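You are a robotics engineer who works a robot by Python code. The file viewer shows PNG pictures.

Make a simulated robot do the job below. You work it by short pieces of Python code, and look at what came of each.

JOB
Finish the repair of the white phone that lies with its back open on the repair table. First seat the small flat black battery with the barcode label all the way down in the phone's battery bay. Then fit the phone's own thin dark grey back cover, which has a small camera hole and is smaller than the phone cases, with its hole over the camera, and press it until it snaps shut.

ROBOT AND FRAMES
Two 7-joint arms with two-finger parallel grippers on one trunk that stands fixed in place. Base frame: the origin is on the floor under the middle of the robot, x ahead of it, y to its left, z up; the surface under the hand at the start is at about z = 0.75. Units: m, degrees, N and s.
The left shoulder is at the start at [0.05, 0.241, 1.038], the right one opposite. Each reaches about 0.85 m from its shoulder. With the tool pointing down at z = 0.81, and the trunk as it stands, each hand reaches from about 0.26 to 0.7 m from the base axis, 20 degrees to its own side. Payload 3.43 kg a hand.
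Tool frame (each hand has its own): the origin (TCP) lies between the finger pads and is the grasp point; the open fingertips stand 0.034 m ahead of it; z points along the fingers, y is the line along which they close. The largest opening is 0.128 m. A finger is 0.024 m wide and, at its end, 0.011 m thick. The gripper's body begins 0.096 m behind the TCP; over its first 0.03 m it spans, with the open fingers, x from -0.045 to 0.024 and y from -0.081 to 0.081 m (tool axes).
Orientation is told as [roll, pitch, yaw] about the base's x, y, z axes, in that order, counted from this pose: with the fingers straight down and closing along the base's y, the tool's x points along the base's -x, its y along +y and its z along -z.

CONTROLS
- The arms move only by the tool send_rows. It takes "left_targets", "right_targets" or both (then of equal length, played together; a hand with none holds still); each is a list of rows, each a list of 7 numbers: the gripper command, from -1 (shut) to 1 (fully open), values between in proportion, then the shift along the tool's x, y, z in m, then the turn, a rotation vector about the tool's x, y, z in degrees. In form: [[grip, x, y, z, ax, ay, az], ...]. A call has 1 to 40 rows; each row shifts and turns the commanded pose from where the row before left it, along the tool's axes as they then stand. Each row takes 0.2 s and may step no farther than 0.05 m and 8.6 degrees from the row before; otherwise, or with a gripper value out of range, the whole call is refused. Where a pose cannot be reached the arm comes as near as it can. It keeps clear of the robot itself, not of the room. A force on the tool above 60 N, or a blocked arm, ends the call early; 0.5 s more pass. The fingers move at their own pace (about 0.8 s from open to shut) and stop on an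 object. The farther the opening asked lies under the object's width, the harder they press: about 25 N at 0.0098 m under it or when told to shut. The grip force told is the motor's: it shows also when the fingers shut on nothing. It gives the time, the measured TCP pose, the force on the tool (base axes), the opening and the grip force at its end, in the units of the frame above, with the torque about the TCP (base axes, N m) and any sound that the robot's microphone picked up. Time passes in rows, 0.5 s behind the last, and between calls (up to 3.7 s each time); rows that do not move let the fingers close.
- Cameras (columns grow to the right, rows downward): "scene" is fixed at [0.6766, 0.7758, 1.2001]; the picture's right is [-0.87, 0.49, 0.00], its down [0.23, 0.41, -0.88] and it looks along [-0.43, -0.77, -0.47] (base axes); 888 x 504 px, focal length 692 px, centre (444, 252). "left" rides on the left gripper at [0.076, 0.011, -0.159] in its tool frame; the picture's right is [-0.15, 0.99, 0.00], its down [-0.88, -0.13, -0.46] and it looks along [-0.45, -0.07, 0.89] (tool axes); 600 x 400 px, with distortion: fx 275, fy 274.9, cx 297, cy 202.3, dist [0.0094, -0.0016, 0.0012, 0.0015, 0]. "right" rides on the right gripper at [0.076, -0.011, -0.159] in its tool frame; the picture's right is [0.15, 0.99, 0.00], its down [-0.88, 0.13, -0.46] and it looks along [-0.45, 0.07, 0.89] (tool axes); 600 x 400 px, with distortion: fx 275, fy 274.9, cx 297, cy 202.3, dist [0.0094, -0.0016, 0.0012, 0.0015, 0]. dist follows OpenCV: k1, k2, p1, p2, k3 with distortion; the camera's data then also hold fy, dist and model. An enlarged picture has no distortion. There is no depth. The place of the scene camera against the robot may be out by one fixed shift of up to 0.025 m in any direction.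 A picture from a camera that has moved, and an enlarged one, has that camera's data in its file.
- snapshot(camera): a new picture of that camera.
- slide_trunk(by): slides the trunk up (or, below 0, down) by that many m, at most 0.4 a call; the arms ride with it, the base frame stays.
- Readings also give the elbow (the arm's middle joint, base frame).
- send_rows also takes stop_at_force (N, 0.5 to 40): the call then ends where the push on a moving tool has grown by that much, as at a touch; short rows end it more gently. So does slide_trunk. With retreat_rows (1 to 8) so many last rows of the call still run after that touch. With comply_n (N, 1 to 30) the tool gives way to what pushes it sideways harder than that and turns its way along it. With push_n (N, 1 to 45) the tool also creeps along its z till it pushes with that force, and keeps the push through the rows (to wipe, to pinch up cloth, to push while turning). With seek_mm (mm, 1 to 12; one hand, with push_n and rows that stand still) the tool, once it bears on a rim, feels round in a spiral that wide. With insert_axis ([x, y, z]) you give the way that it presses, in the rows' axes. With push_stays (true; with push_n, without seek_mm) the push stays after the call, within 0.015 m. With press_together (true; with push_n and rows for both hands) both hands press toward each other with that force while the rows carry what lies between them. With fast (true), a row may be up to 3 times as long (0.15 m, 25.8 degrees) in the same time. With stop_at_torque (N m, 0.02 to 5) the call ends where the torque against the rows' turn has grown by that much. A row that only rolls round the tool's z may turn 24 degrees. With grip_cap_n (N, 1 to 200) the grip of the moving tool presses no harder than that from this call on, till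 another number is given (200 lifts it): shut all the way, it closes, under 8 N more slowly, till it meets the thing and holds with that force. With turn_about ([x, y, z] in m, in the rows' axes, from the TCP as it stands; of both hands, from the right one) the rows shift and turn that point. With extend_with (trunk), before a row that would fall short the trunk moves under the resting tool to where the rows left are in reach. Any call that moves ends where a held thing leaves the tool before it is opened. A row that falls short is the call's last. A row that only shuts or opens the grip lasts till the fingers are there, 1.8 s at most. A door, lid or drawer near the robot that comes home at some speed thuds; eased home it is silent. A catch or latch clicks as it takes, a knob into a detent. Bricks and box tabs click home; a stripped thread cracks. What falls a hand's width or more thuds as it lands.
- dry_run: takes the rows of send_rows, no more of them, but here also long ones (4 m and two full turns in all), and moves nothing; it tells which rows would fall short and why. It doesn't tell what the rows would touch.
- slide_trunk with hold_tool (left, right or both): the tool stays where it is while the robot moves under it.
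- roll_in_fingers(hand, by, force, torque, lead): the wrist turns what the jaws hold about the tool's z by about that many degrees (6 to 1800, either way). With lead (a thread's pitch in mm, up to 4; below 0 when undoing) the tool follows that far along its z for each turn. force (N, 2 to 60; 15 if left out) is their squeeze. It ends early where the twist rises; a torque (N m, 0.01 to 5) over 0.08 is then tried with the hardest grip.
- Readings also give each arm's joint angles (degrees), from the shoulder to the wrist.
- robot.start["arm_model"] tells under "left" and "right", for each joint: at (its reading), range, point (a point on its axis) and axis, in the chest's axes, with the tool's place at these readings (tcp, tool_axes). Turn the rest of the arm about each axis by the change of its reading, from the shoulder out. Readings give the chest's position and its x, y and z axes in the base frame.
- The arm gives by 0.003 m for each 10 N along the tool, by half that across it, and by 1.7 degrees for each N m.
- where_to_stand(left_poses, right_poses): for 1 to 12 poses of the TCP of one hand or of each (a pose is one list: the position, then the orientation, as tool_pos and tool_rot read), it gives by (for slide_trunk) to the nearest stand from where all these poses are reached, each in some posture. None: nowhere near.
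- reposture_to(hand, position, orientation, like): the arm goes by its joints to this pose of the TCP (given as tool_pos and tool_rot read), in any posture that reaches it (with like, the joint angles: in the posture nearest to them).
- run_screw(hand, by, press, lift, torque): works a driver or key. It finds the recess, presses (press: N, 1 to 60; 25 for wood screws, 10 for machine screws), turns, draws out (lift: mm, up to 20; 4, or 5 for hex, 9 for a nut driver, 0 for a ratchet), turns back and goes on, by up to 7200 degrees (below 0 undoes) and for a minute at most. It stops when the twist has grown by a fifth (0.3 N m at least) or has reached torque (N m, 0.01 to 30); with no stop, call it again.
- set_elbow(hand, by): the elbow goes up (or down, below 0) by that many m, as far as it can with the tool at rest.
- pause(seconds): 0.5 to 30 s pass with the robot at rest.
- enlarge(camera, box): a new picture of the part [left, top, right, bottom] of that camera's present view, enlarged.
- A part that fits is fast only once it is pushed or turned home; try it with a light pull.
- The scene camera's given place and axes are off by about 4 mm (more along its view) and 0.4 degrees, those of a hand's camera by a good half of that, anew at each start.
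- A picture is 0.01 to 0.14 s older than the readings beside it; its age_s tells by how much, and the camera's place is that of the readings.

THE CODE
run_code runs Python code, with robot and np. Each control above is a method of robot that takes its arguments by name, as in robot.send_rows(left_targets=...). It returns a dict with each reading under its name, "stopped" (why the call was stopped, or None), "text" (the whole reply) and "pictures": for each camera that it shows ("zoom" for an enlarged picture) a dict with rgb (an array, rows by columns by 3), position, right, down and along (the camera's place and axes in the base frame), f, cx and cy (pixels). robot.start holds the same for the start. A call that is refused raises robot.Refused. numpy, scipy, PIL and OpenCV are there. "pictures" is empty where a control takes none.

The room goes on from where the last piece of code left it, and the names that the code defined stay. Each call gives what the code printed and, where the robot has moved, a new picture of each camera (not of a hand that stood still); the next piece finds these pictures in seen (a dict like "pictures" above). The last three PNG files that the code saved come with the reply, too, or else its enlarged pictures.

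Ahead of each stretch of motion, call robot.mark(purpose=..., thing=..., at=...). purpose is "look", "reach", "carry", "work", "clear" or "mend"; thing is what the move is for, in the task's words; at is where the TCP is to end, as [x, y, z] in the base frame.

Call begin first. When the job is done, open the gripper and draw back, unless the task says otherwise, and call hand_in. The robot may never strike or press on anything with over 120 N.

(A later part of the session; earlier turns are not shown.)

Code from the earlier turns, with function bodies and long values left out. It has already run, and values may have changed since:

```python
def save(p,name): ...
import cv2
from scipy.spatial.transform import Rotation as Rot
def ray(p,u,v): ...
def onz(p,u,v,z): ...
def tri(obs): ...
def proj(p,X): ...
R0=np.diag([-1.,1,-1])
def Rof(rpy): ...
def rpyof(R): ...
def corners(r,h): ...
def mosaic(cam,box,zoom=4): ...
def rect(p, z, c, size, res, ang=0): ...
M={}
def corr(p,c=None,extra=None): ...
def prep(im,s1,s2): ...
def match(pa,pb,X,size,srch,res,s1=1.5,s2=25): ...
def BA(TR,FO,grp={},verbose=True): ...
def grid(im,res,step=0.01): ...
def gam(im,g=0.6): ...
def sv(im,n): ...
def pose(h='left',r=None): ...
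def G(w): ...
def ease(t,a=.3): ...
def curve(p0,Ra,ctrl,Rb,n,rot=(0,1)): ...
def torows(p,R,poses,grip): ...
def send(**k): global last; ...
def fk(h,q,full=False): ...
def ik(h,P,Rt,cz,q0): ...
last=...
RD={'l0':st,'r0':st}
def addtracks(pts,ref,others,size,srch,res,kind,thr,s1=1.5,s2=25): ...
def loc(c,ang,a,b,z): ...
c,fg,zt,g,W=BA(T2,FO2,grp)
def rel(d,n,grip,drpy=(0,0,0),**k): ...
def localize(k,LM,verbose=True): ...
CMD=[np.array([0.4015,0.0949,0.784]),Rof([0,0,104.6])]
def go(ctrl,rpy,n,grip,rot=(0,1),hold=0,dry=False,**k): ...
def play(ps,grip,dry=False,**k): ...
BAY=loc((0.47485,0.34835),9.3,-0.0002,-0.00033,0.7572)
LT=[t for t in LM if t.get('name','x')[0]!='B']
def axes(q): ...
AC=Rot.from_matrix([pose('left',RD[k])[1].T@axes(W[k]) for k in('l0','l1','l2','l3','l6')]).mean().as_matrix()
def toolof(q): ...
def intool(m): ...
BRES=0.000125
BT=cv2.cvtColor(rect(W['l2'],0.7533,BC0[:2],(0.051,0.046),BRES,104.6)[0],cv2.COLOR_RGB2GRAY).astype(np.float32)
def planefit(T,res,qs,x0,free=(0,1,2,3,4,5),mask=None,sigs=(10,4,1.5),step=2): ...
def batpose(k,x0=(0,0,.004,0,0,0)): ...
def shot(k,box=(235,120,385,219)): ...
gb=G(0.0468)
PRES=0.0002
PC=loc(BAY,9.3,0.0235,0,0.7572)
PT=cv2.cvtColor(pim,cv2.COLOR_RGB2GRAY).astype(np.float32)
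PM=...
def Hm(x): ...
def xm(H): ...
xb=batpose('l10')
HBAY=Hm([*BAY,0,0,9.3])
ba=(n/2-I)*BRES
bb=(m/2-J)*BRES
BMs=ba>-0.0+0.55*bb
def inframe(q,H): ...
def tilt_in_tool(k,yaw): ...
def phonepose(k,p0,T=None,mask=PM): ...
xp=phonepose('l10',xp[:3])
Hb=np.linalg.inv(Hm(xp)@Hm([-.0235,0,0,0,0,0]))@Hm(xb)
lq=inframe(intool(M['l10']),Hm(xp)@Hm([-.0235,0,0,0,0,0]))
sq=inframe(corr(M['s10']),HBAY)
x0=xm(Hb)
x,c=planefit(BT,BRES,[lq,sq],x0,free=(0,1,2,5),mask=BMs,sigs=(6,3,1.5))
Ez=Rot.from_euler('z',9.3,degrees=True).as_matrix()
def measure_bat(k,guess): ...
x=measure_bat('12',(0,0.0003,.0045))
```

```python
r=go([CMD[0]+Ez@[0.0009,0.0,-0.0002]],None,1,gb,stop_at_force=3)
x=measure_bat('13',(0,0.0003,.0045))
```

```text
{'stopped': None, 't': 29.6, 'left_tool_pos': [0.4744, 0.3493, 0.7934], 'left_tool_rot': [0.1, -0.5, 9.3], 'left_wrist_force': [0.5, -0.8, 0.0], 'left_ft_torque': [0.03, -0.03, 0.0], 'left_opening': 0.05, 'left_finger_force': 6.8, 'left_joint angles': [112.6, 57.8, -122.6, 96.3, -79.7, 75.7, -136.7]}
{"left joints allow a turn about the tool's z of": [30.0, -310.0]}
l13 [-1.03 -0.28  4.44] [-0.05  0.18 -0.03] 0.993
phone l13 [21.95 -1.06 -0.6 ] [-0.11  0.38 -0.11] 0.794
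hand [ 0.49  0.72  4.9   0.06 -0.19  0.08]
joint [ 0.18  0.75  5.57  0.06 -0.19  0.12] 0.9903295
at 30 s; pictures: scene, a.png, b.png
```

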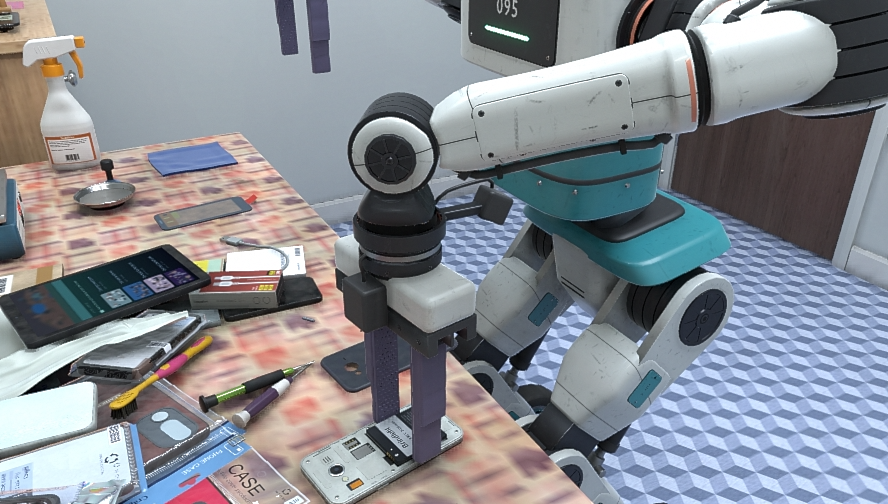

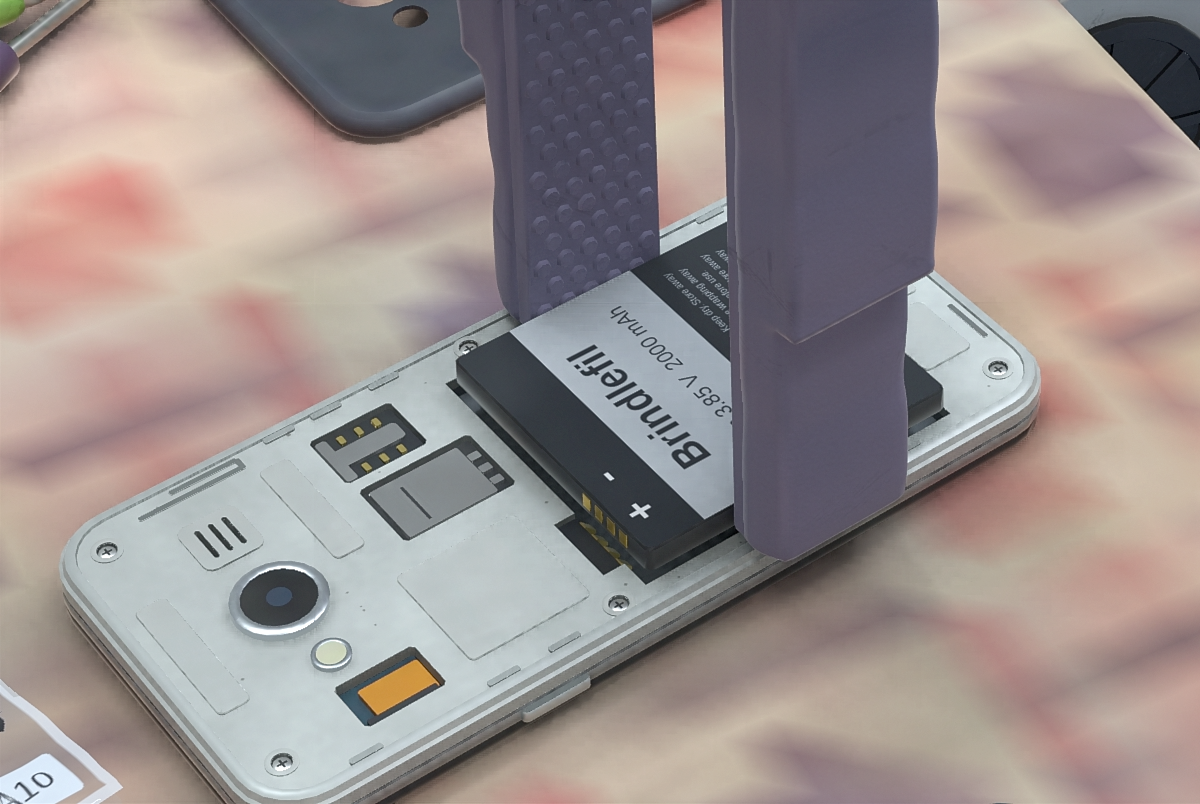

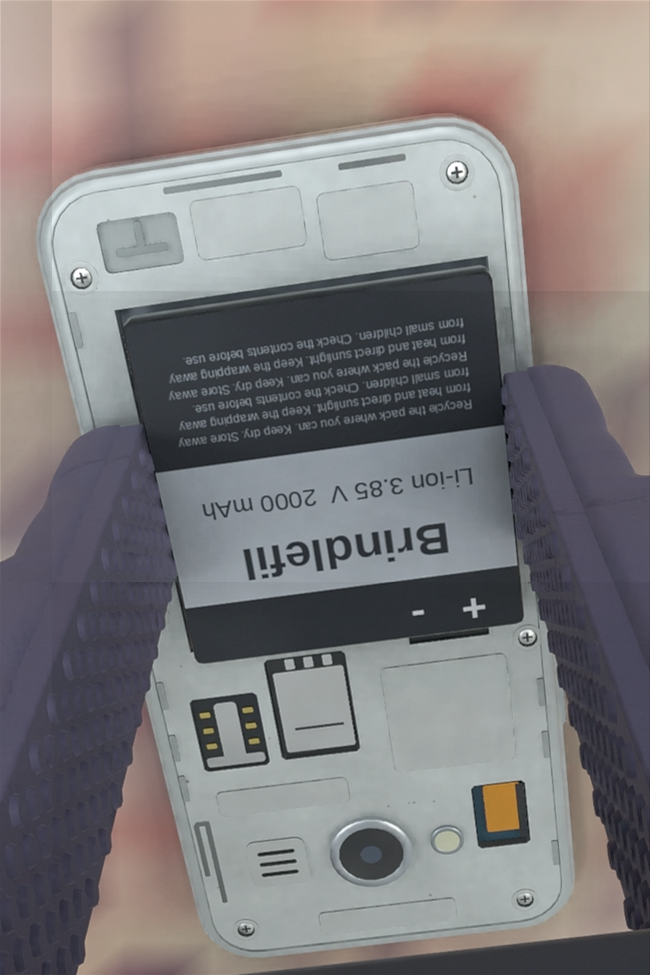

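```python
r=play([tuple(CMD)]*2,[G(0.055),G(0.055)])
def bat_scene(k,z0=0.001,mask=BMs):
    M['s'+k]=mosaic('scene',[290,370,490,504],6);sq=inframe(corr(M['s'+k]),HBAY)
    M['l'+k]=mosaic('left',[230,80,360,275],5);RD['l'+k]=dict(last)
    sv(gam(M['s'+k]['rgb'],.8),'a.png');sv(gam(M['l'+k]['rgb'],.8),'b.png')
    return sq
sq=bat_scene('14')
xb=batpose('l14',(-.001,0,0,0,0,0));xp=phonepose('l14',(.022,-.001,-.0006))
Hbay=Hm(xp)@Hm([-.0235,0,0,0,0,0]);x0=xm(np.linalg.inv(Hbay)@Hm(xb));print('hand',x0);x0[:3]/=1e3
x,c=planefit(BT,BRES,[inframe(intool(M['l14']),Hbay),sq],x0,mask=BMs,sigs=(8,4,1.5));print('joint',xm(Hm(x)),c)
```

```text
{'stopped': None, 't': 30.6, 'left_tool_pos': [0.4745, 0.3492, 0.7934], 'left_tool_rot': [0.1, -0.5, 9.3], 'left_wrist_force': [-0.1, 0.1, -0.4], 'left_ft_torque': [0.02, 0.0, 0.03], 'left_opening': 0.0552, 'left_finger_force': 0.1, 'left_joint angles': [112.6, 57.8, -122.6, 96.3, -79.7, 75.7, -136.7]}
{'left_mean force': [-0.11, 0.2, -0.17], 'right_mean force': [0.3, -0.01, 0.24], "left joints allow a turn about the tool's z of": [30.0, -310.0]}
l14 [-1.82 -0.39 -0.09] [-0.23 -1.34 -0.06] 0.994
phone l14 [21.96 -1.01 -0.75] [-0.11  0.38 -0.11] 0.817
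hand [-0.29  0.57  0.5  -0.12 -1.72  0.05]
joint [-0.59  0.6   1.14 -0.01 -1.87  0.09] 0.9923414
at 31 s; pictures: scene, left, a.png, b.png
```

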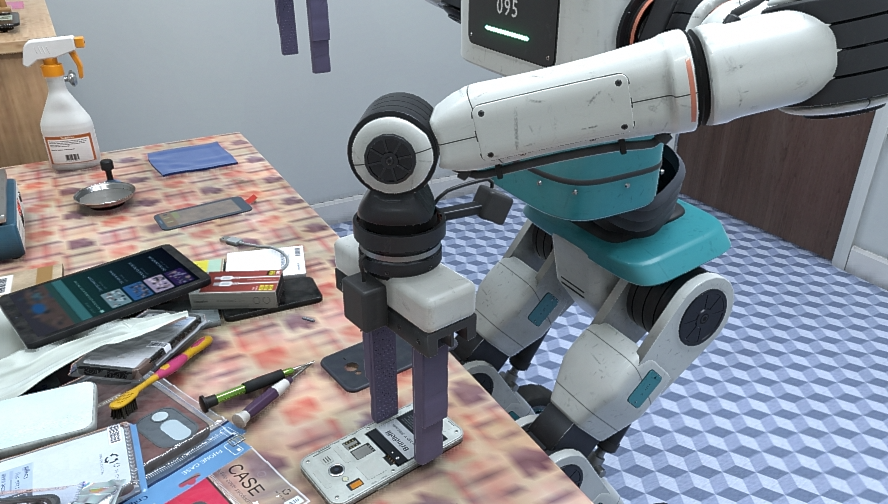

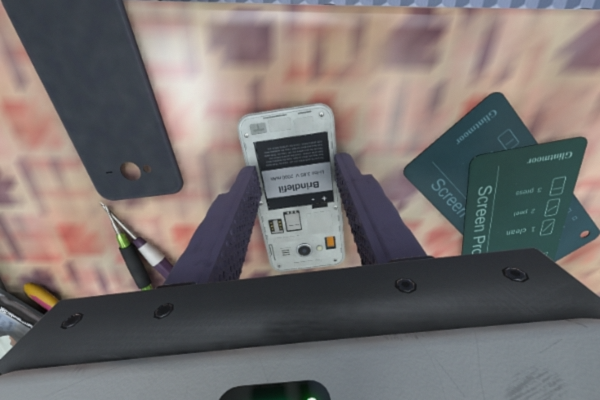

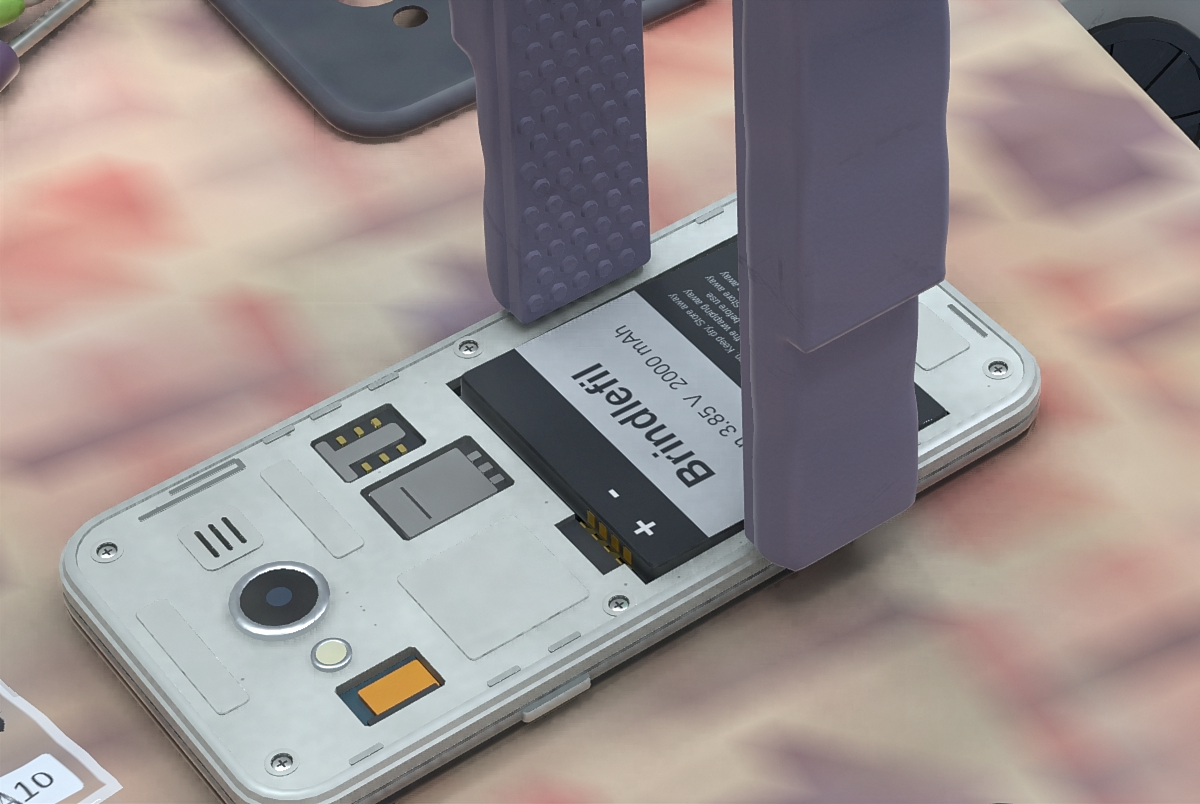

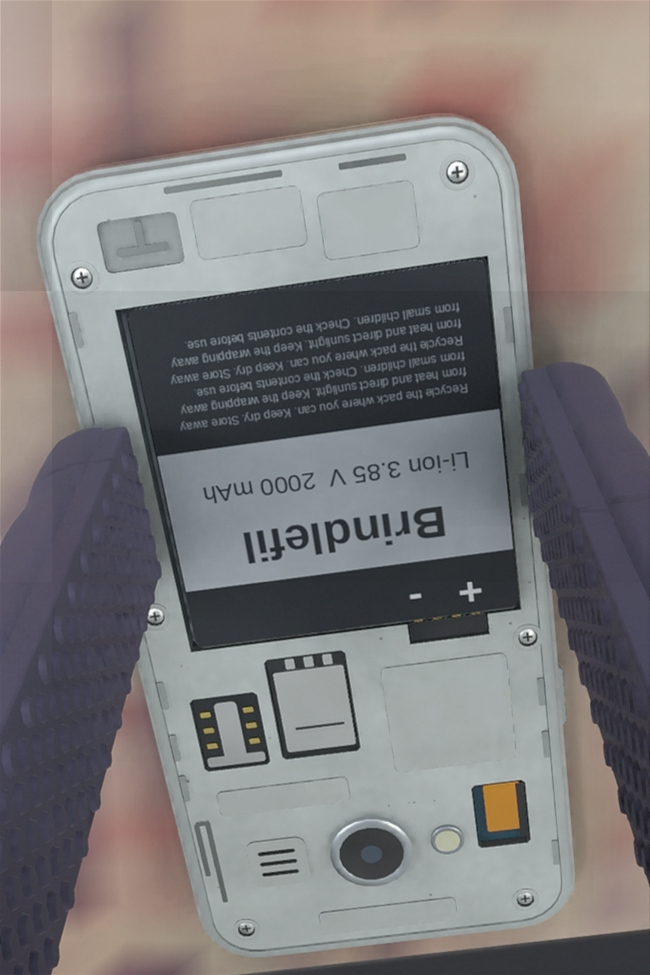

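```python
p=CMD[0].copy();q=p+Ez@[0.0095,0.002,0]
robot.mark(purpose='work',thing='small flat black battery',at=[float(q[0]),float(q[1]),0.7915])
r=go([p+[0,0,0.008],q+[0,0,0.008],q+[0,0,0.004]],None,5,[G(0.055),G(0.04),G(0.014),G(0.014),G(0.014)])
ps=[(q+[0,0,d],CMD[1]) for d in np.arange(0.002,-0.0085,-0.001)]
r=play(ps,G(0.014),stop_at_force=16)
print(r['text'][-400:])
sq=bat_scene('15')
```

```text
{'stopped': None, 't': 32.2, 'left_tool_pos': [0.4835, 0.3537, 0.7988], 'left_tool_rot': [0.2, -0.5, 9.3], 'left_wrist_force': [-0.3, 0.1, 0.3], 'left_ft_torque': [-0.02, -0.02, 0.01], 'left_opening': 0.0143, 'left_finger_force': 0.0, 'left_joint angles': [113.6, 56.5, -123.6, 93.9, -78.2, 75.7, -138.5]}
{"left joints allow a turn about the tool's z of": [30.0, -310.0]}
{'stopped': None, 't': 34.6, 'left_tool_pos': [0.4828, 0.3521, 0.7929], 'left_tool_rot': [0.0, -0.1, 9.3], 'left_wrist_force': [-2.1, 1.7, 11.8], 'left_ft_torque': [-0.11, 0.22, 0.01], 'left_opening': 0.0144, 'left_finger_force': 0.3, 'left_joint angles': [112.5, 56.3, -123.5, 93.4, -78.3, 75.0, -138.7]}
{"left joints allow a turn about the tool's z of": [30.0, -310.0]}
.01, 0.01, -0.04]
right_opening: 0.1279
right_finger_force: 0.0
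right_joint angles: [118.6, 52.8, -84.9, 115.3, -61.4, 106.9, -112.4]
right_elbow: [0.2288, -0.4766, 1.1385]
left joints allow a turn about the tool's z of: [30.0, -310.0]
trunk travel left (down, up): [-0.21, 0.191]
chest position: [0.0003, -0.0007, 1.0397]
chest axes: [[1.0, 0.0, 0.0012], [0.0, 1.0, 0.0006], [-0.0012, -0.0006, 1.0]]
at 35 s; pictures: scene, left, a.png, b.png
```

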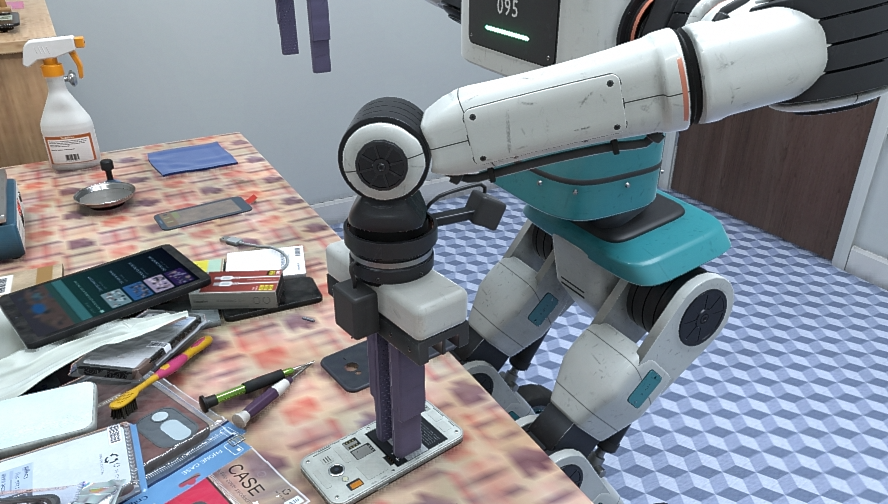

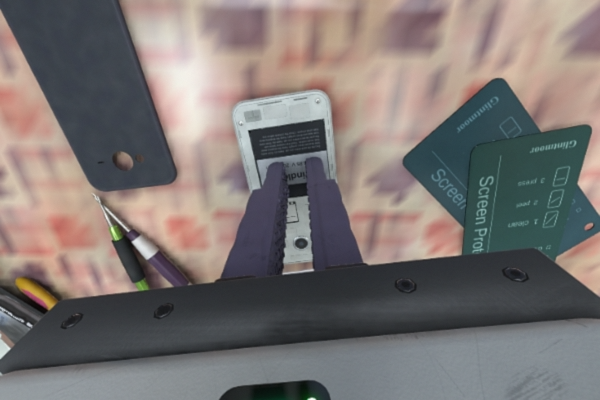

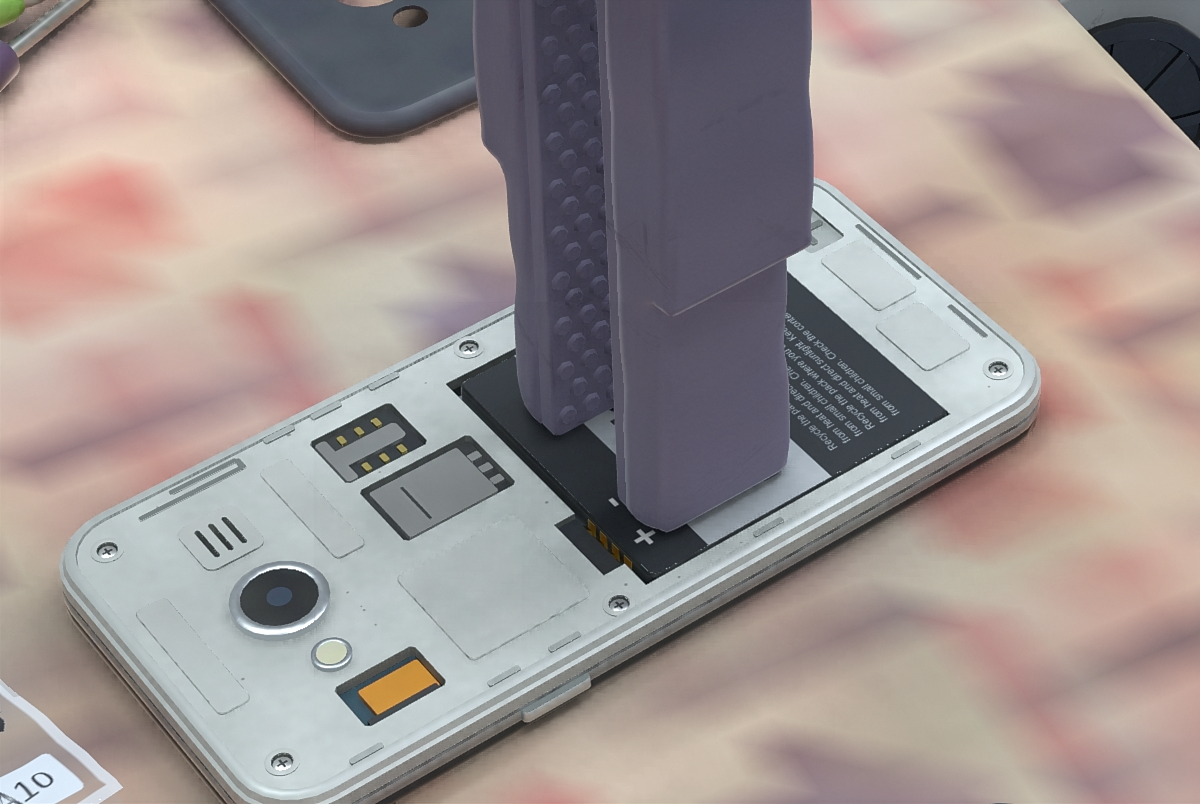

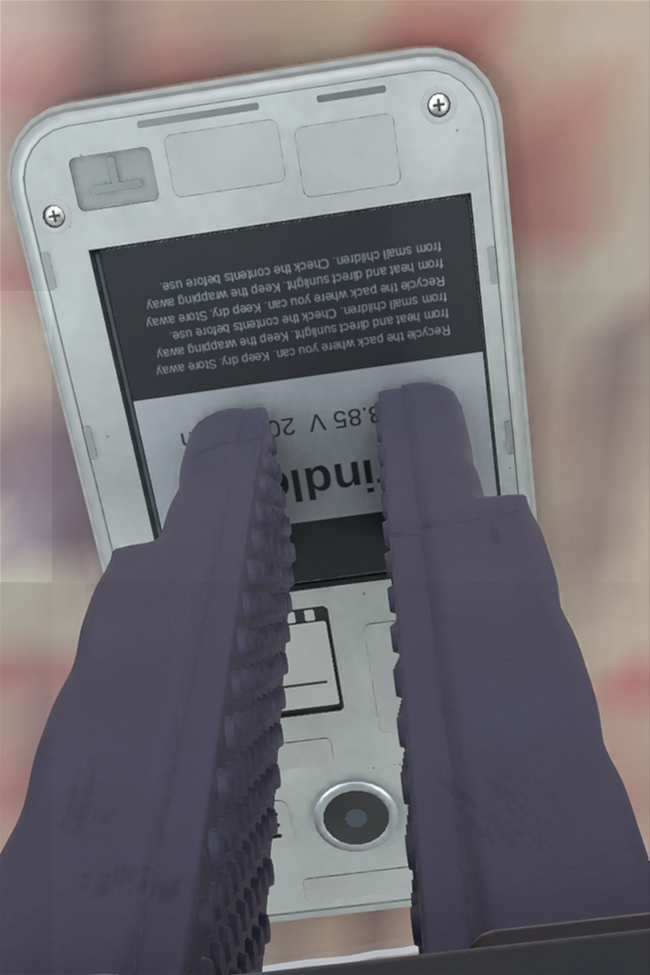

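```python
mk=(ba<-0.008)&(bb>-0.005-1.0*(ba+0.02))
x,c=planefit(BT,BRES,[sq],[-.0006,.0006,0,0,0,.09],free=(2,),mask=mk,sigs=(4,1.5));print('rear',xm(Hm(x)),c)
s14=inframe(corr(M['s14']),HBAY)
X=onz(s14,644,528,0.0019);print(X,[ (z,proj(sq,[X[0],X[1],z])) for z in (0,-.0003)])
# bay floor depth from the sticker, and battery thickness
T=addtracks([('fl',loc(BAY,9.3,0.003,0.003,0.753)),('fl2',loc(BAY,9.3,0.018,0.003,0.753))],'s0',['l0','l1','r0'],0.014,0.003,0.00015,'free',0.6,2,12)
for t in T: print(tri([(W[n],*uv) for n,uv in t['obs'].items()]))
z=robot.enlarge(camera='scene',box=[360,420,455,475])['pictures']['zoom'];sv(cv2.resize(gam(z['rgb']),None,fx=1.6,fy=1.6,interpolation=cv2.INTER_CUBIC),'a.png')
```

```text
rear [-0.6   0.6   0.01  0.    0.    0.09] 0.70067453
[0.0225 0.0187 0.0019] [(0, array([[644.4493, 537.9624]])), (-0.0003, array([[644.5201, 539.5327]]))]
(array([0.4774, 0.3519, 0.7535]), array([0., 0., 0., 0.]))
(array([0.4922, 0.3544, 0.7535]), array([0., 0., 0., 0.]))
at 35 s; pictures: a.png
```

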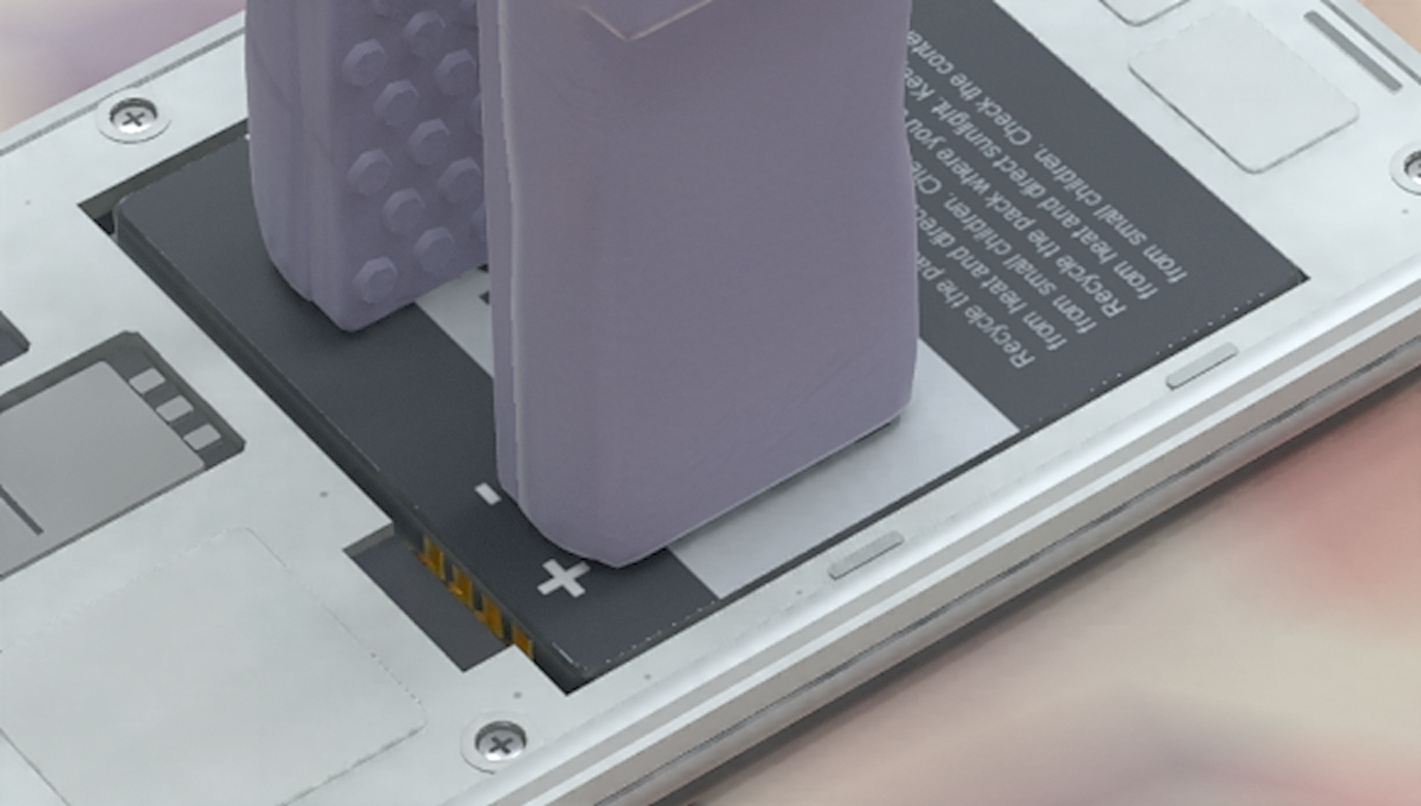

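```python
CV=loc((0.4296,0.2182),8.5,-0.0005,0.0016,0.7537)
M['l15b']=mosaic('left',[0,0,380,275],4)
sv(np.hstack([grid(gam(rect(q,0.7525,CV[:2],(0.15,0.08),0.00016,7.9)[0]),0.00016) for q in(W['s0'],W['l1'],W['r0'],corr(M['l5']))]),'a.png')
lq=inframe(intool(M['l14']),Hm(xp))
sv(np.hstack([grid(rect(W['s0'],0.7572,PC[:2],(0.15,0.08),.00016,9.3)[0],.00016),grid(rect(W['l1'],0.7572,PC[:2],(0.15,0.08),.00016,9.3)[0],.00016),grid(rect(lq,0,(0,0),(0.15,0.08),.00016,0)[0],.00016)]),'b.png')
print(CV,PC)
z=robot.enlarge(camera='scene',box=[310,345,400,400])['pictures']['zoom'];z2=robot.enlarge(camera='scene',box=[295,450,385,504])['pictures']['zoom'];sv(np.vstack([gam(z['rgb']),z2['rgb']]),'c.png')
```

```text
[0.4289 0.2197 0.7537] [0.4979 0.3518 0.7572]
at 35 s; pictures: a.png, b.png, c.png
```

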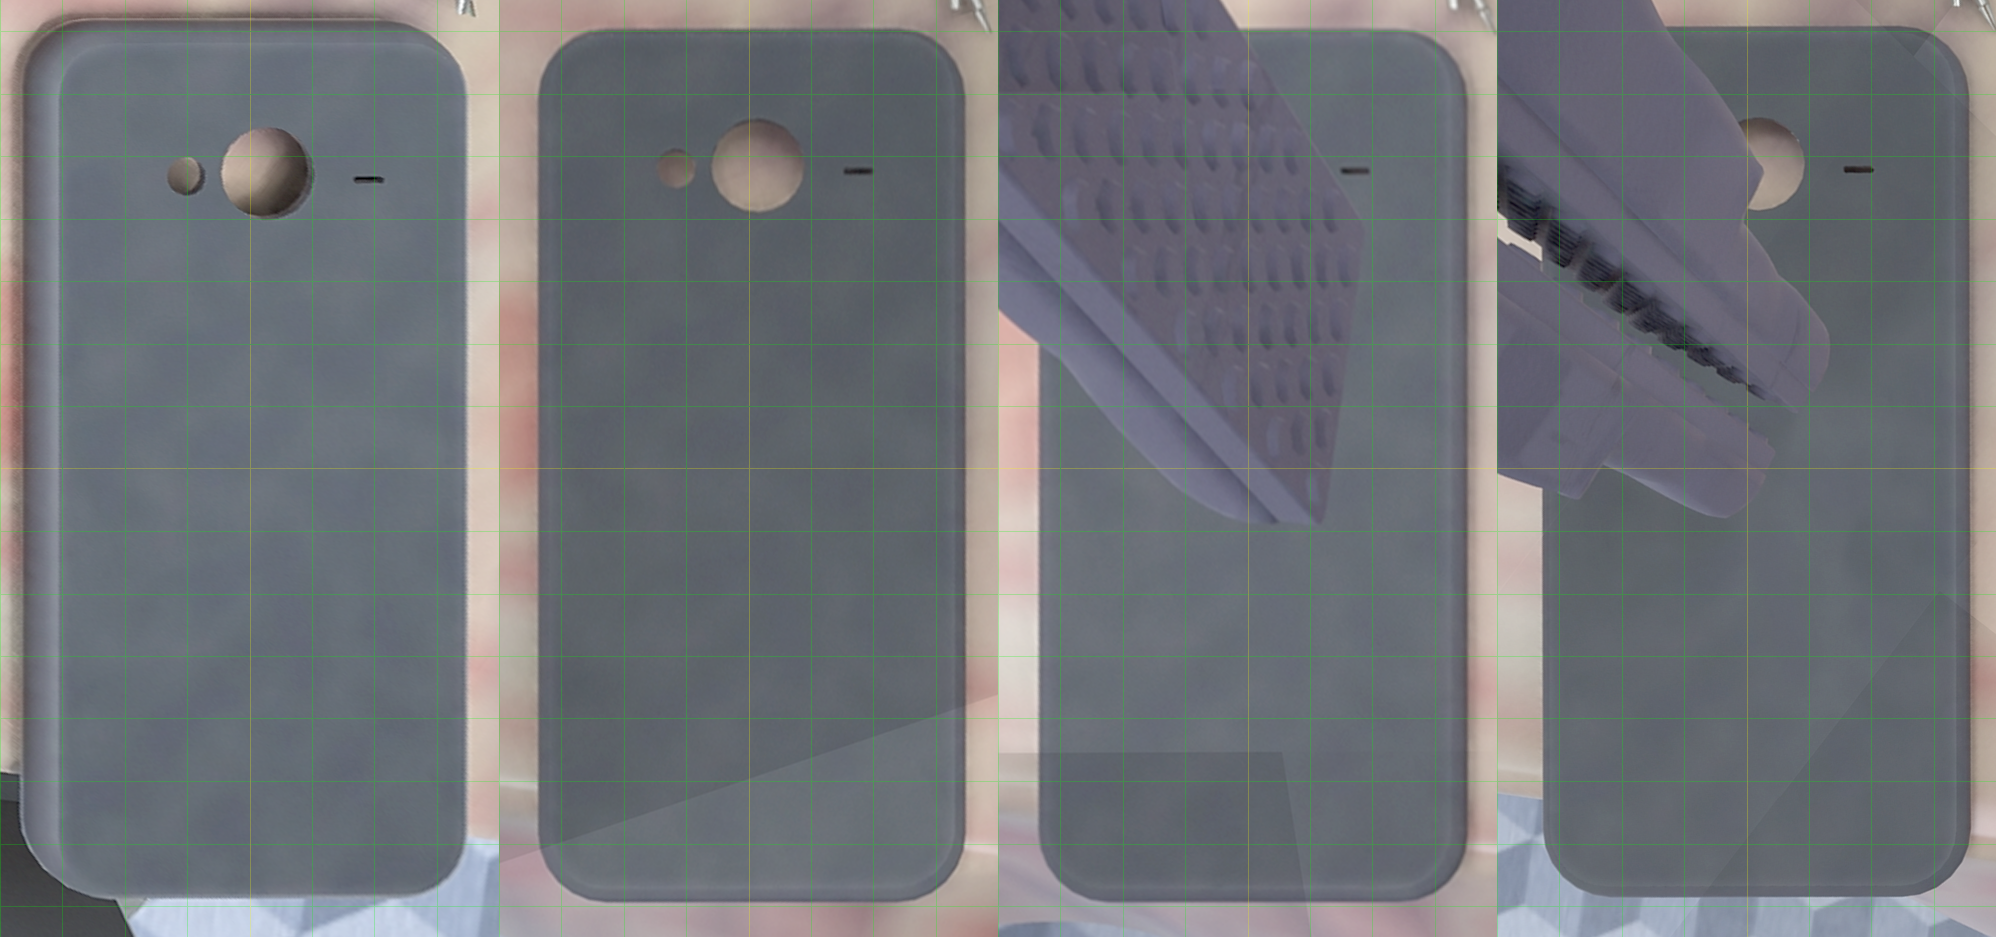

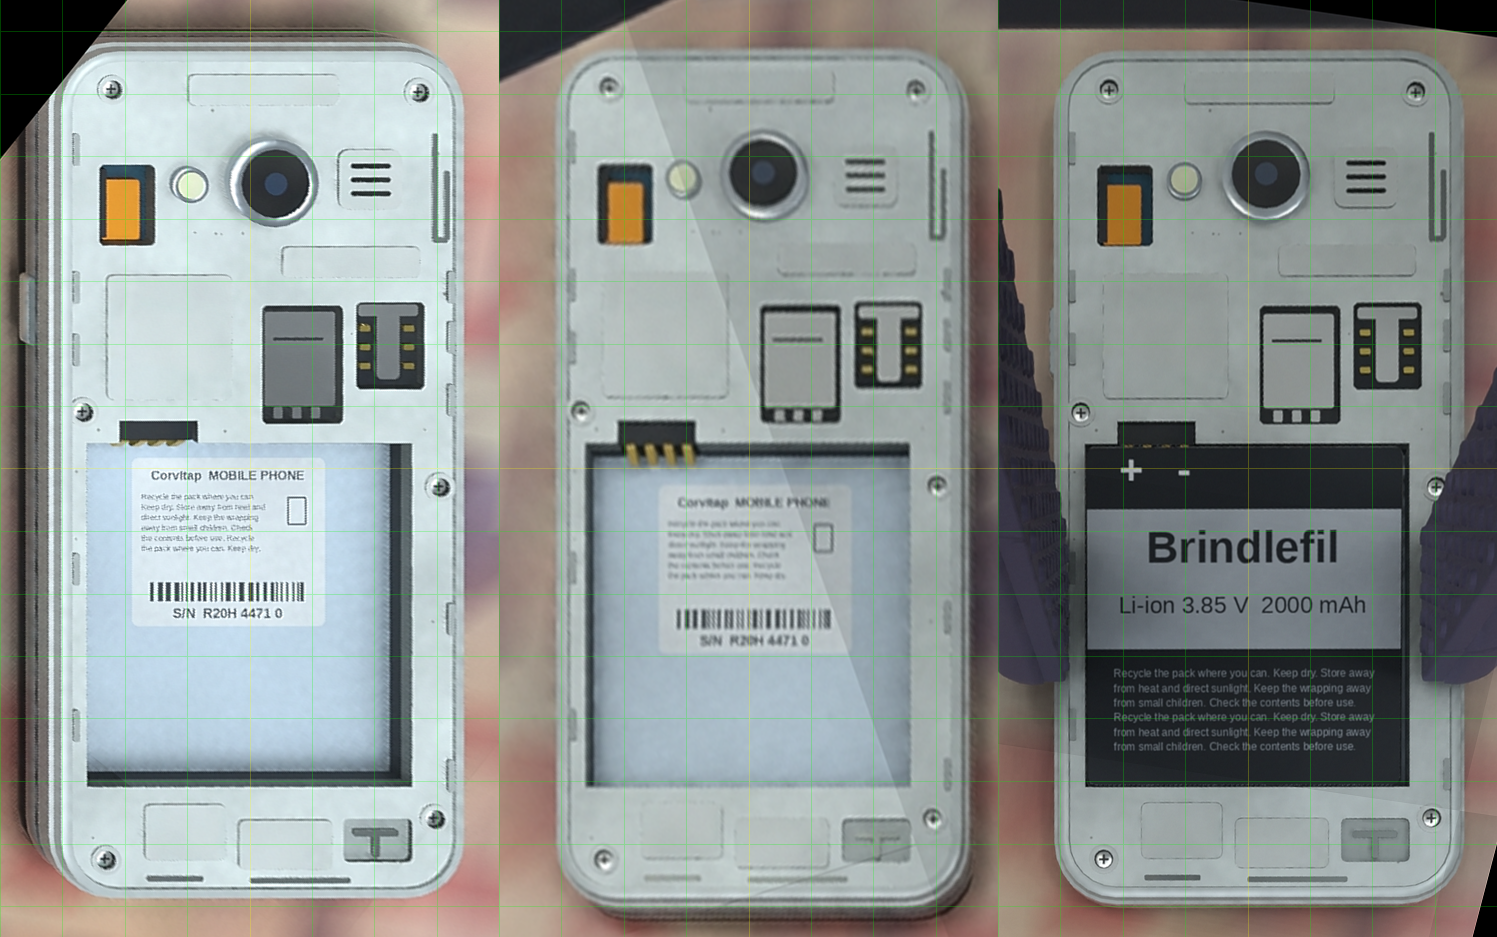

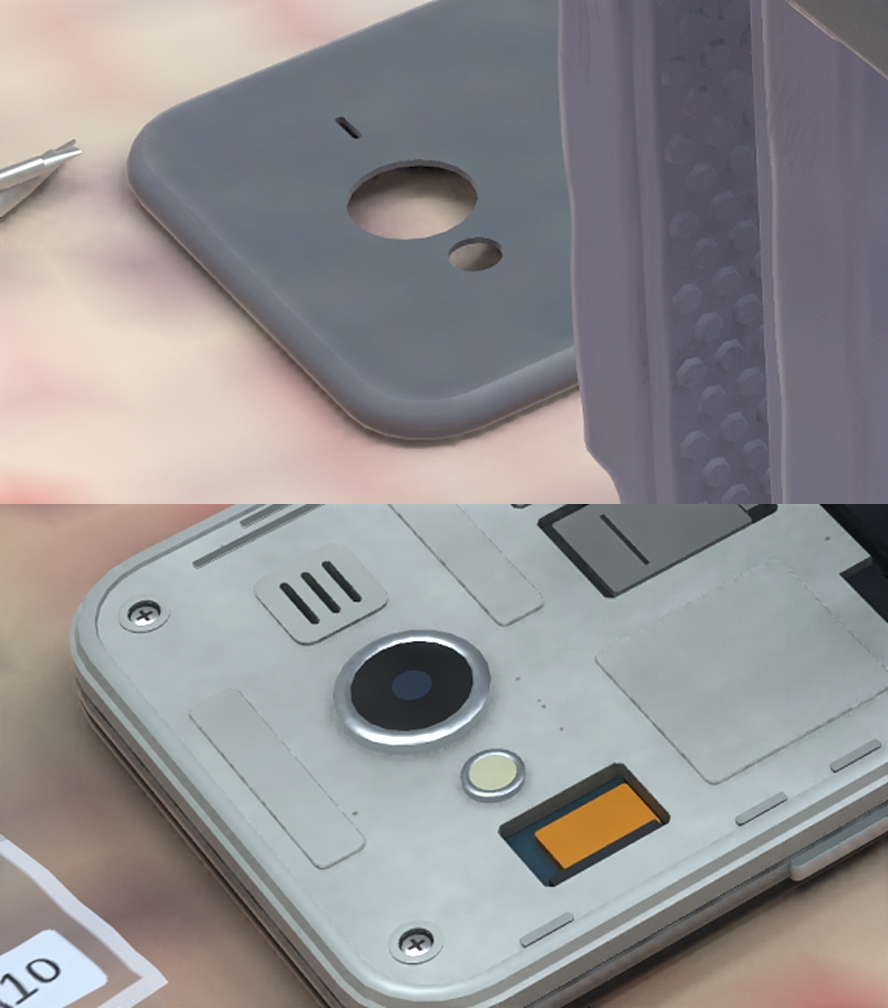

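```python
p=CMD[0].copy();t_=p+[0,0,0.022]
robot.mark(purpose='clear',thing='small flat black battery',at=t_.tolist())
r=go([t_],None,3,G(0.014))
sq=bat_scene('16')
mk=(bb>0.004)
x,c=planefit(BT,BRES,[sq],[-.0006,.0006,0,0,0,.09],free=(2,4),mask=mk,sigs=(4,1.5));print('bat',xm(Hm(x)),c)
```

```text
{'stopped': None, 't': 35.6, 'left_tool_pos': [0.484, 0.3514, 0.8062], 'left_tool_rot': [0.0, -0.2, 9.3], 'left_wrist_force': [0.9, -0.1, 0.4], 'left_ft_torque': [-0.01, -0.01, 0.0], 'left_opening': 0.0143, 'left_finger_force': 0.1, 'left_joint angles': [113.9, 56.4, -122.6, 93.5, -77.7, 77.0, -138.6]}
{"left joints allow a turn about the tool's z of": [30.0, -310.0]}
bat [-0.6   0.6   0.31  0.   -0.28  0.09] 0.88240767
at 36 s; pictures: scene, left, a.png, b.png
```

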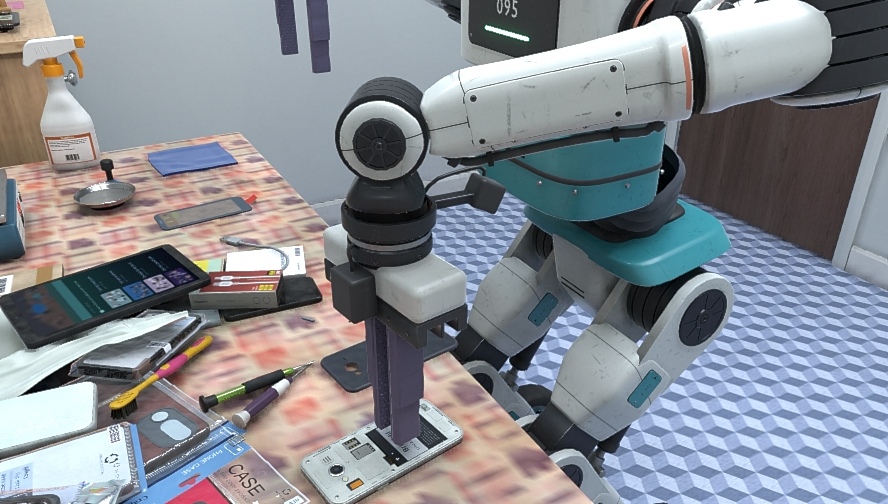

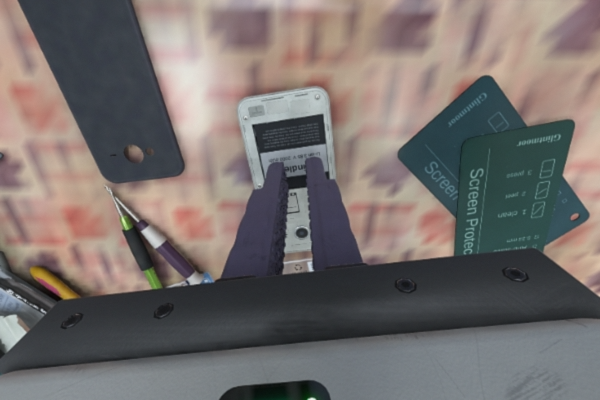

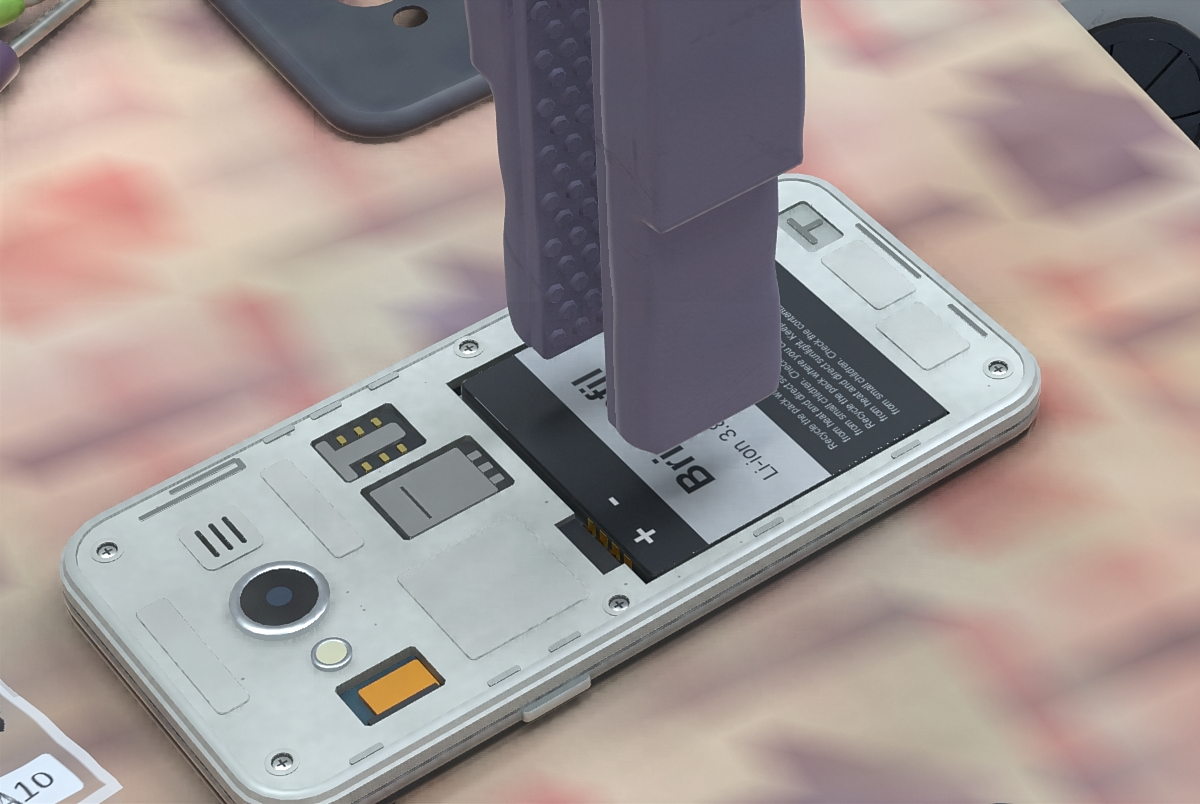

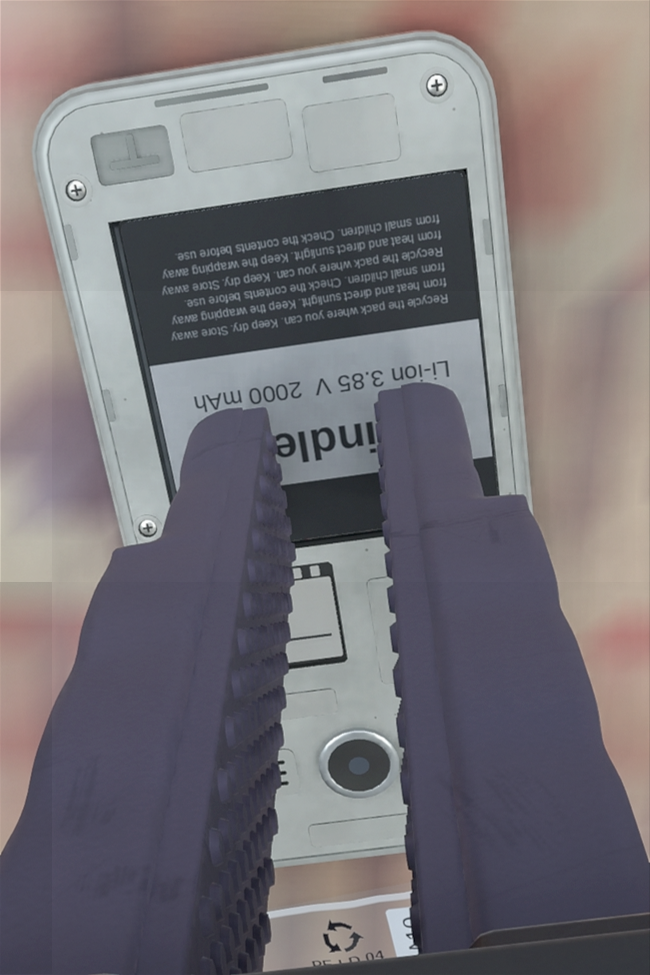

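```python
CC=loc(CV,7.9,0.0007,-0.00055,0.7537)
c_=CC[:2]+[0.0003,0.0010]
robot.mark(purpose='reach',thing='thin dark grey back cover',at=[*c_.tolist(),0.7835])
p=CMD[0].copy()
gr=np.minimum(np.linspace(G(0.02),G(0.125),12),G(0.080))
r=go([p+[-0.005,-0.01,0.02],[*c_,0.83],[*c_,0.812],[*c_,0.792]],[0,0,7.9],12,gr,dry=True)
M['l17']=mosaic('left',[180,20,520,275],4);RD['l17']=dict(last)
l17=localize('l17',LT);p,R=toolof(l17);print(p+R@[0,0,.034],rpyof(R),CC)
sv(grid(gam(rect(intool(M['l17']),0.7525-(p[2]-.034),(0,0),(0.16,0.11),0.00016,0)[0]),0.00016),'a.png')
```

```text
every row is in reach
{'stopped': None, 't': 38.4, 'left_tool_pos': [0.429, 0.2194, 0.793], 'left_tool_rot': [0.1, -0.1, 8.0], 'left_wrist_force': [0.6, 0.1, 0.0], 'left_ft_torque': [0.01, 0.0, -0.03], 'left_opening': 0.0806, 'left_finger_force': 0.1, 'left_joint angles': [114.0, 45.7, -122.0, 110.5, -78.8, 71.3, -113.7]}
{"left joints allow a turn about the tool's z of": [60.0, -290.0]}
l17 5 [-1.8525  0.2802 -0.1264] [0.0168 0.0006 0.1061] rms 0.6082764124939128
[0.4297 0.2185 0.7581] [0.1646 0.1782 7.905 ] [0.4296 0.2193 0.7537]
at 38 s; pictures: scene, left, a.png
```

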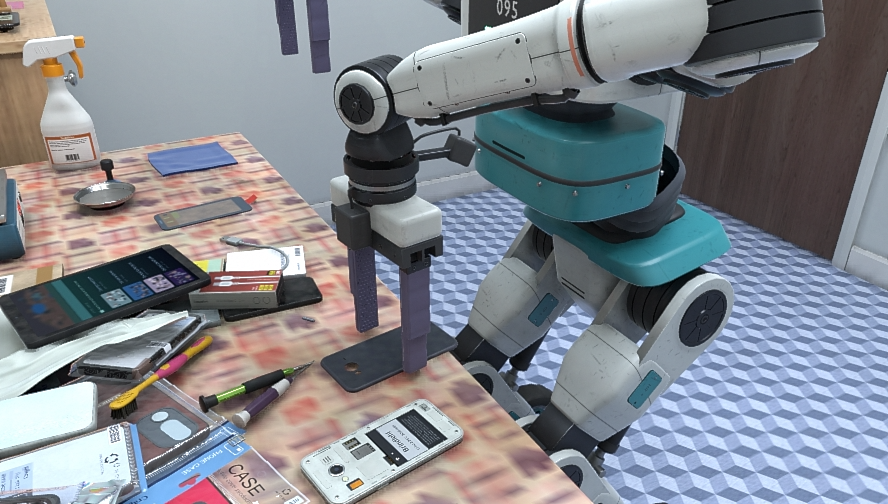

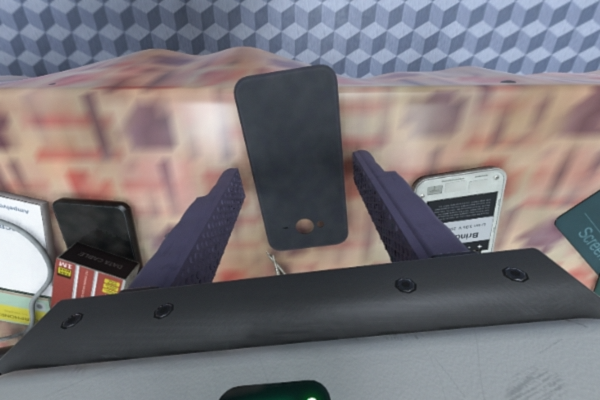

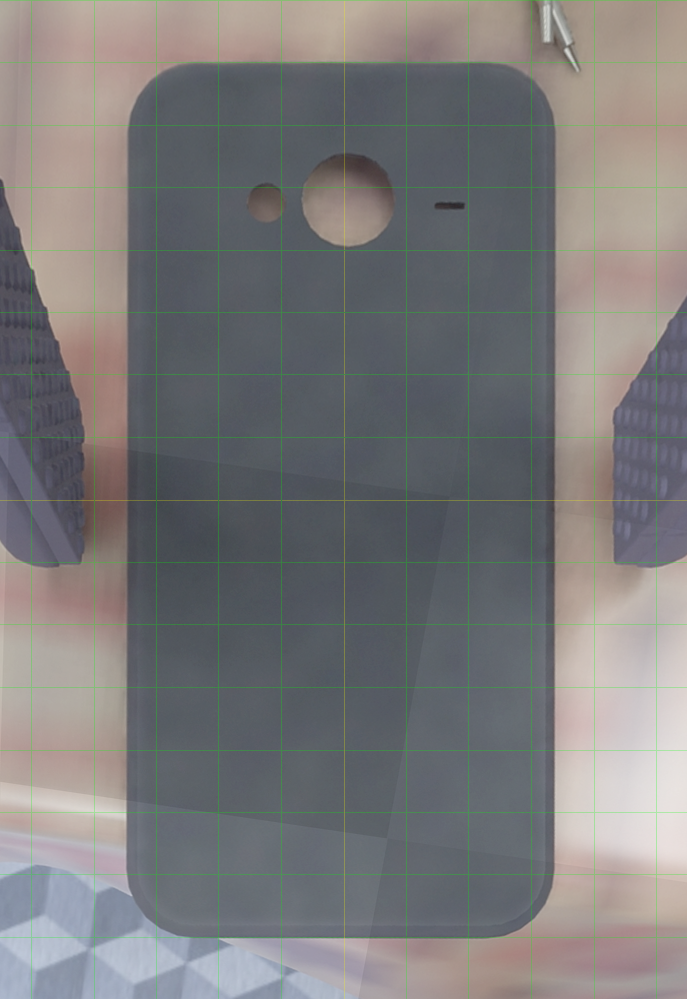

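```python
ps=[(CMD[0]+[0,0.0003,-d],CMD[1]) for d in (0.003,0.006,0.0076,0.0086,0.0094,0.0102,0.011,0.0118,0.0126)]
r=play(ps,G(0.074),stop_at_force=3)
gc=G(0.0648)
r=go([CMD[0]+[0,0,-0.0003]],None,1,gc,hold=3)
M['l18']=mosaic('left',[205,45,385,275],4);RD['l18']=dict(last)
M['s18']=mosaic('scene',[310,305,470,400],6)
assert r['left_opening']>0.0665
PCEN=loc(PC,9.3,-0.0012,-0.0020,0.7572)
robot.mark(purpose='carry',thing='thin dark grey back cover',at=[float(PCEN[0]),float(PCEN[1]),0.79])
r=go([CMD[0]+[0,0,0.005]],None,2,gc)
M['l19']=mosaic('left',[205,45,385,275],4);RD['l19']=dict(last)
M['s19']=mosaic('scene',[310,305,470,400],6)
sv(np.hstack([grid(gam(rect(intool(M[k]),0.0047,(0,0),(0.16,0.10),0.00016,0)[0]),0.00016) for k in('l18','l19')]),'a.png')
sv(gam(np.vstack([M['s18']['rgb'],M['s19']['rgb']])),'b.png')
```

```text
{'stopped': "stopped in row 9 (left hand): the force on the tool changed by as much as was asked; the commanded pose now lies on the row's line, as far along as the tool got", 't': 40.6, 'left_tool_pos': [0.4284, 0.2195, 0.7839], 'left_tool_rot': [0.1, 0.0, 8.0], 'left_wrist_force': [0.5, -0.4, -0.3], 'left_ft_torque': [0.0, 0.03, -0.01], 'left_opening': 0.0736, 'left_finger_force': 0.0, 'left_joint angles': [112.9, 45.7, -122.3, 110.6, -79.9, 70.4, -113.3]}
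{"left joints allow a turn about the tool's z of": [60.0, -290.0], 'stopped in row 9 (left hand)': "the force on the tool changed by as much as was asked; the commanded pose now lies on the row's line, as far along as the tool got"}
{'stopped': None, 't': 41.9, 'left_tool_pos': [0.4296, 0.2194, 0.7844], 'left_tool_rot': [0.1, -0.1, 8.0], 'left_wrist_force': [-0.7, 1.4, 2.6], 'left_ft_torque': [-0.08, -0.01, -0.01], 'left_opening': 0.0682, 'left_finger_force': 8.4, 'left_joint angles': [112.9, 45.6, -122.3, 110.4, -79.9, 70.4, -113.4]}
{'left_mean force': [-0.5, 0.44, 2.82], 'right_mean force': [0.18, 0.06, 0.05], "left joints allow a turn about the tool's z of": [60.0, -290.0]}
{'stopped': None, 't': 42.5, 'left_tool_pos': [0.4299, 0.2197, 0.789], 'left_tool_rot': [0.1, -0.1, 8.0], 'left_wrist_force': [-0.3, -0.3, -0.4], 'left_ft_torque': [0.0, 0.0, 0.0], 'left_opening': 0.0682, 'left_finger_force': 7.9, 'left_joint angles': [113.3, 45.8, -122.0, 110.5, -79.5, 71.0, -113.6]}
{"left joints allow a turn about the tool's z of": [60.0, -290.0]}
at 43 s; pictures: scene, left, a.png, b.png
```

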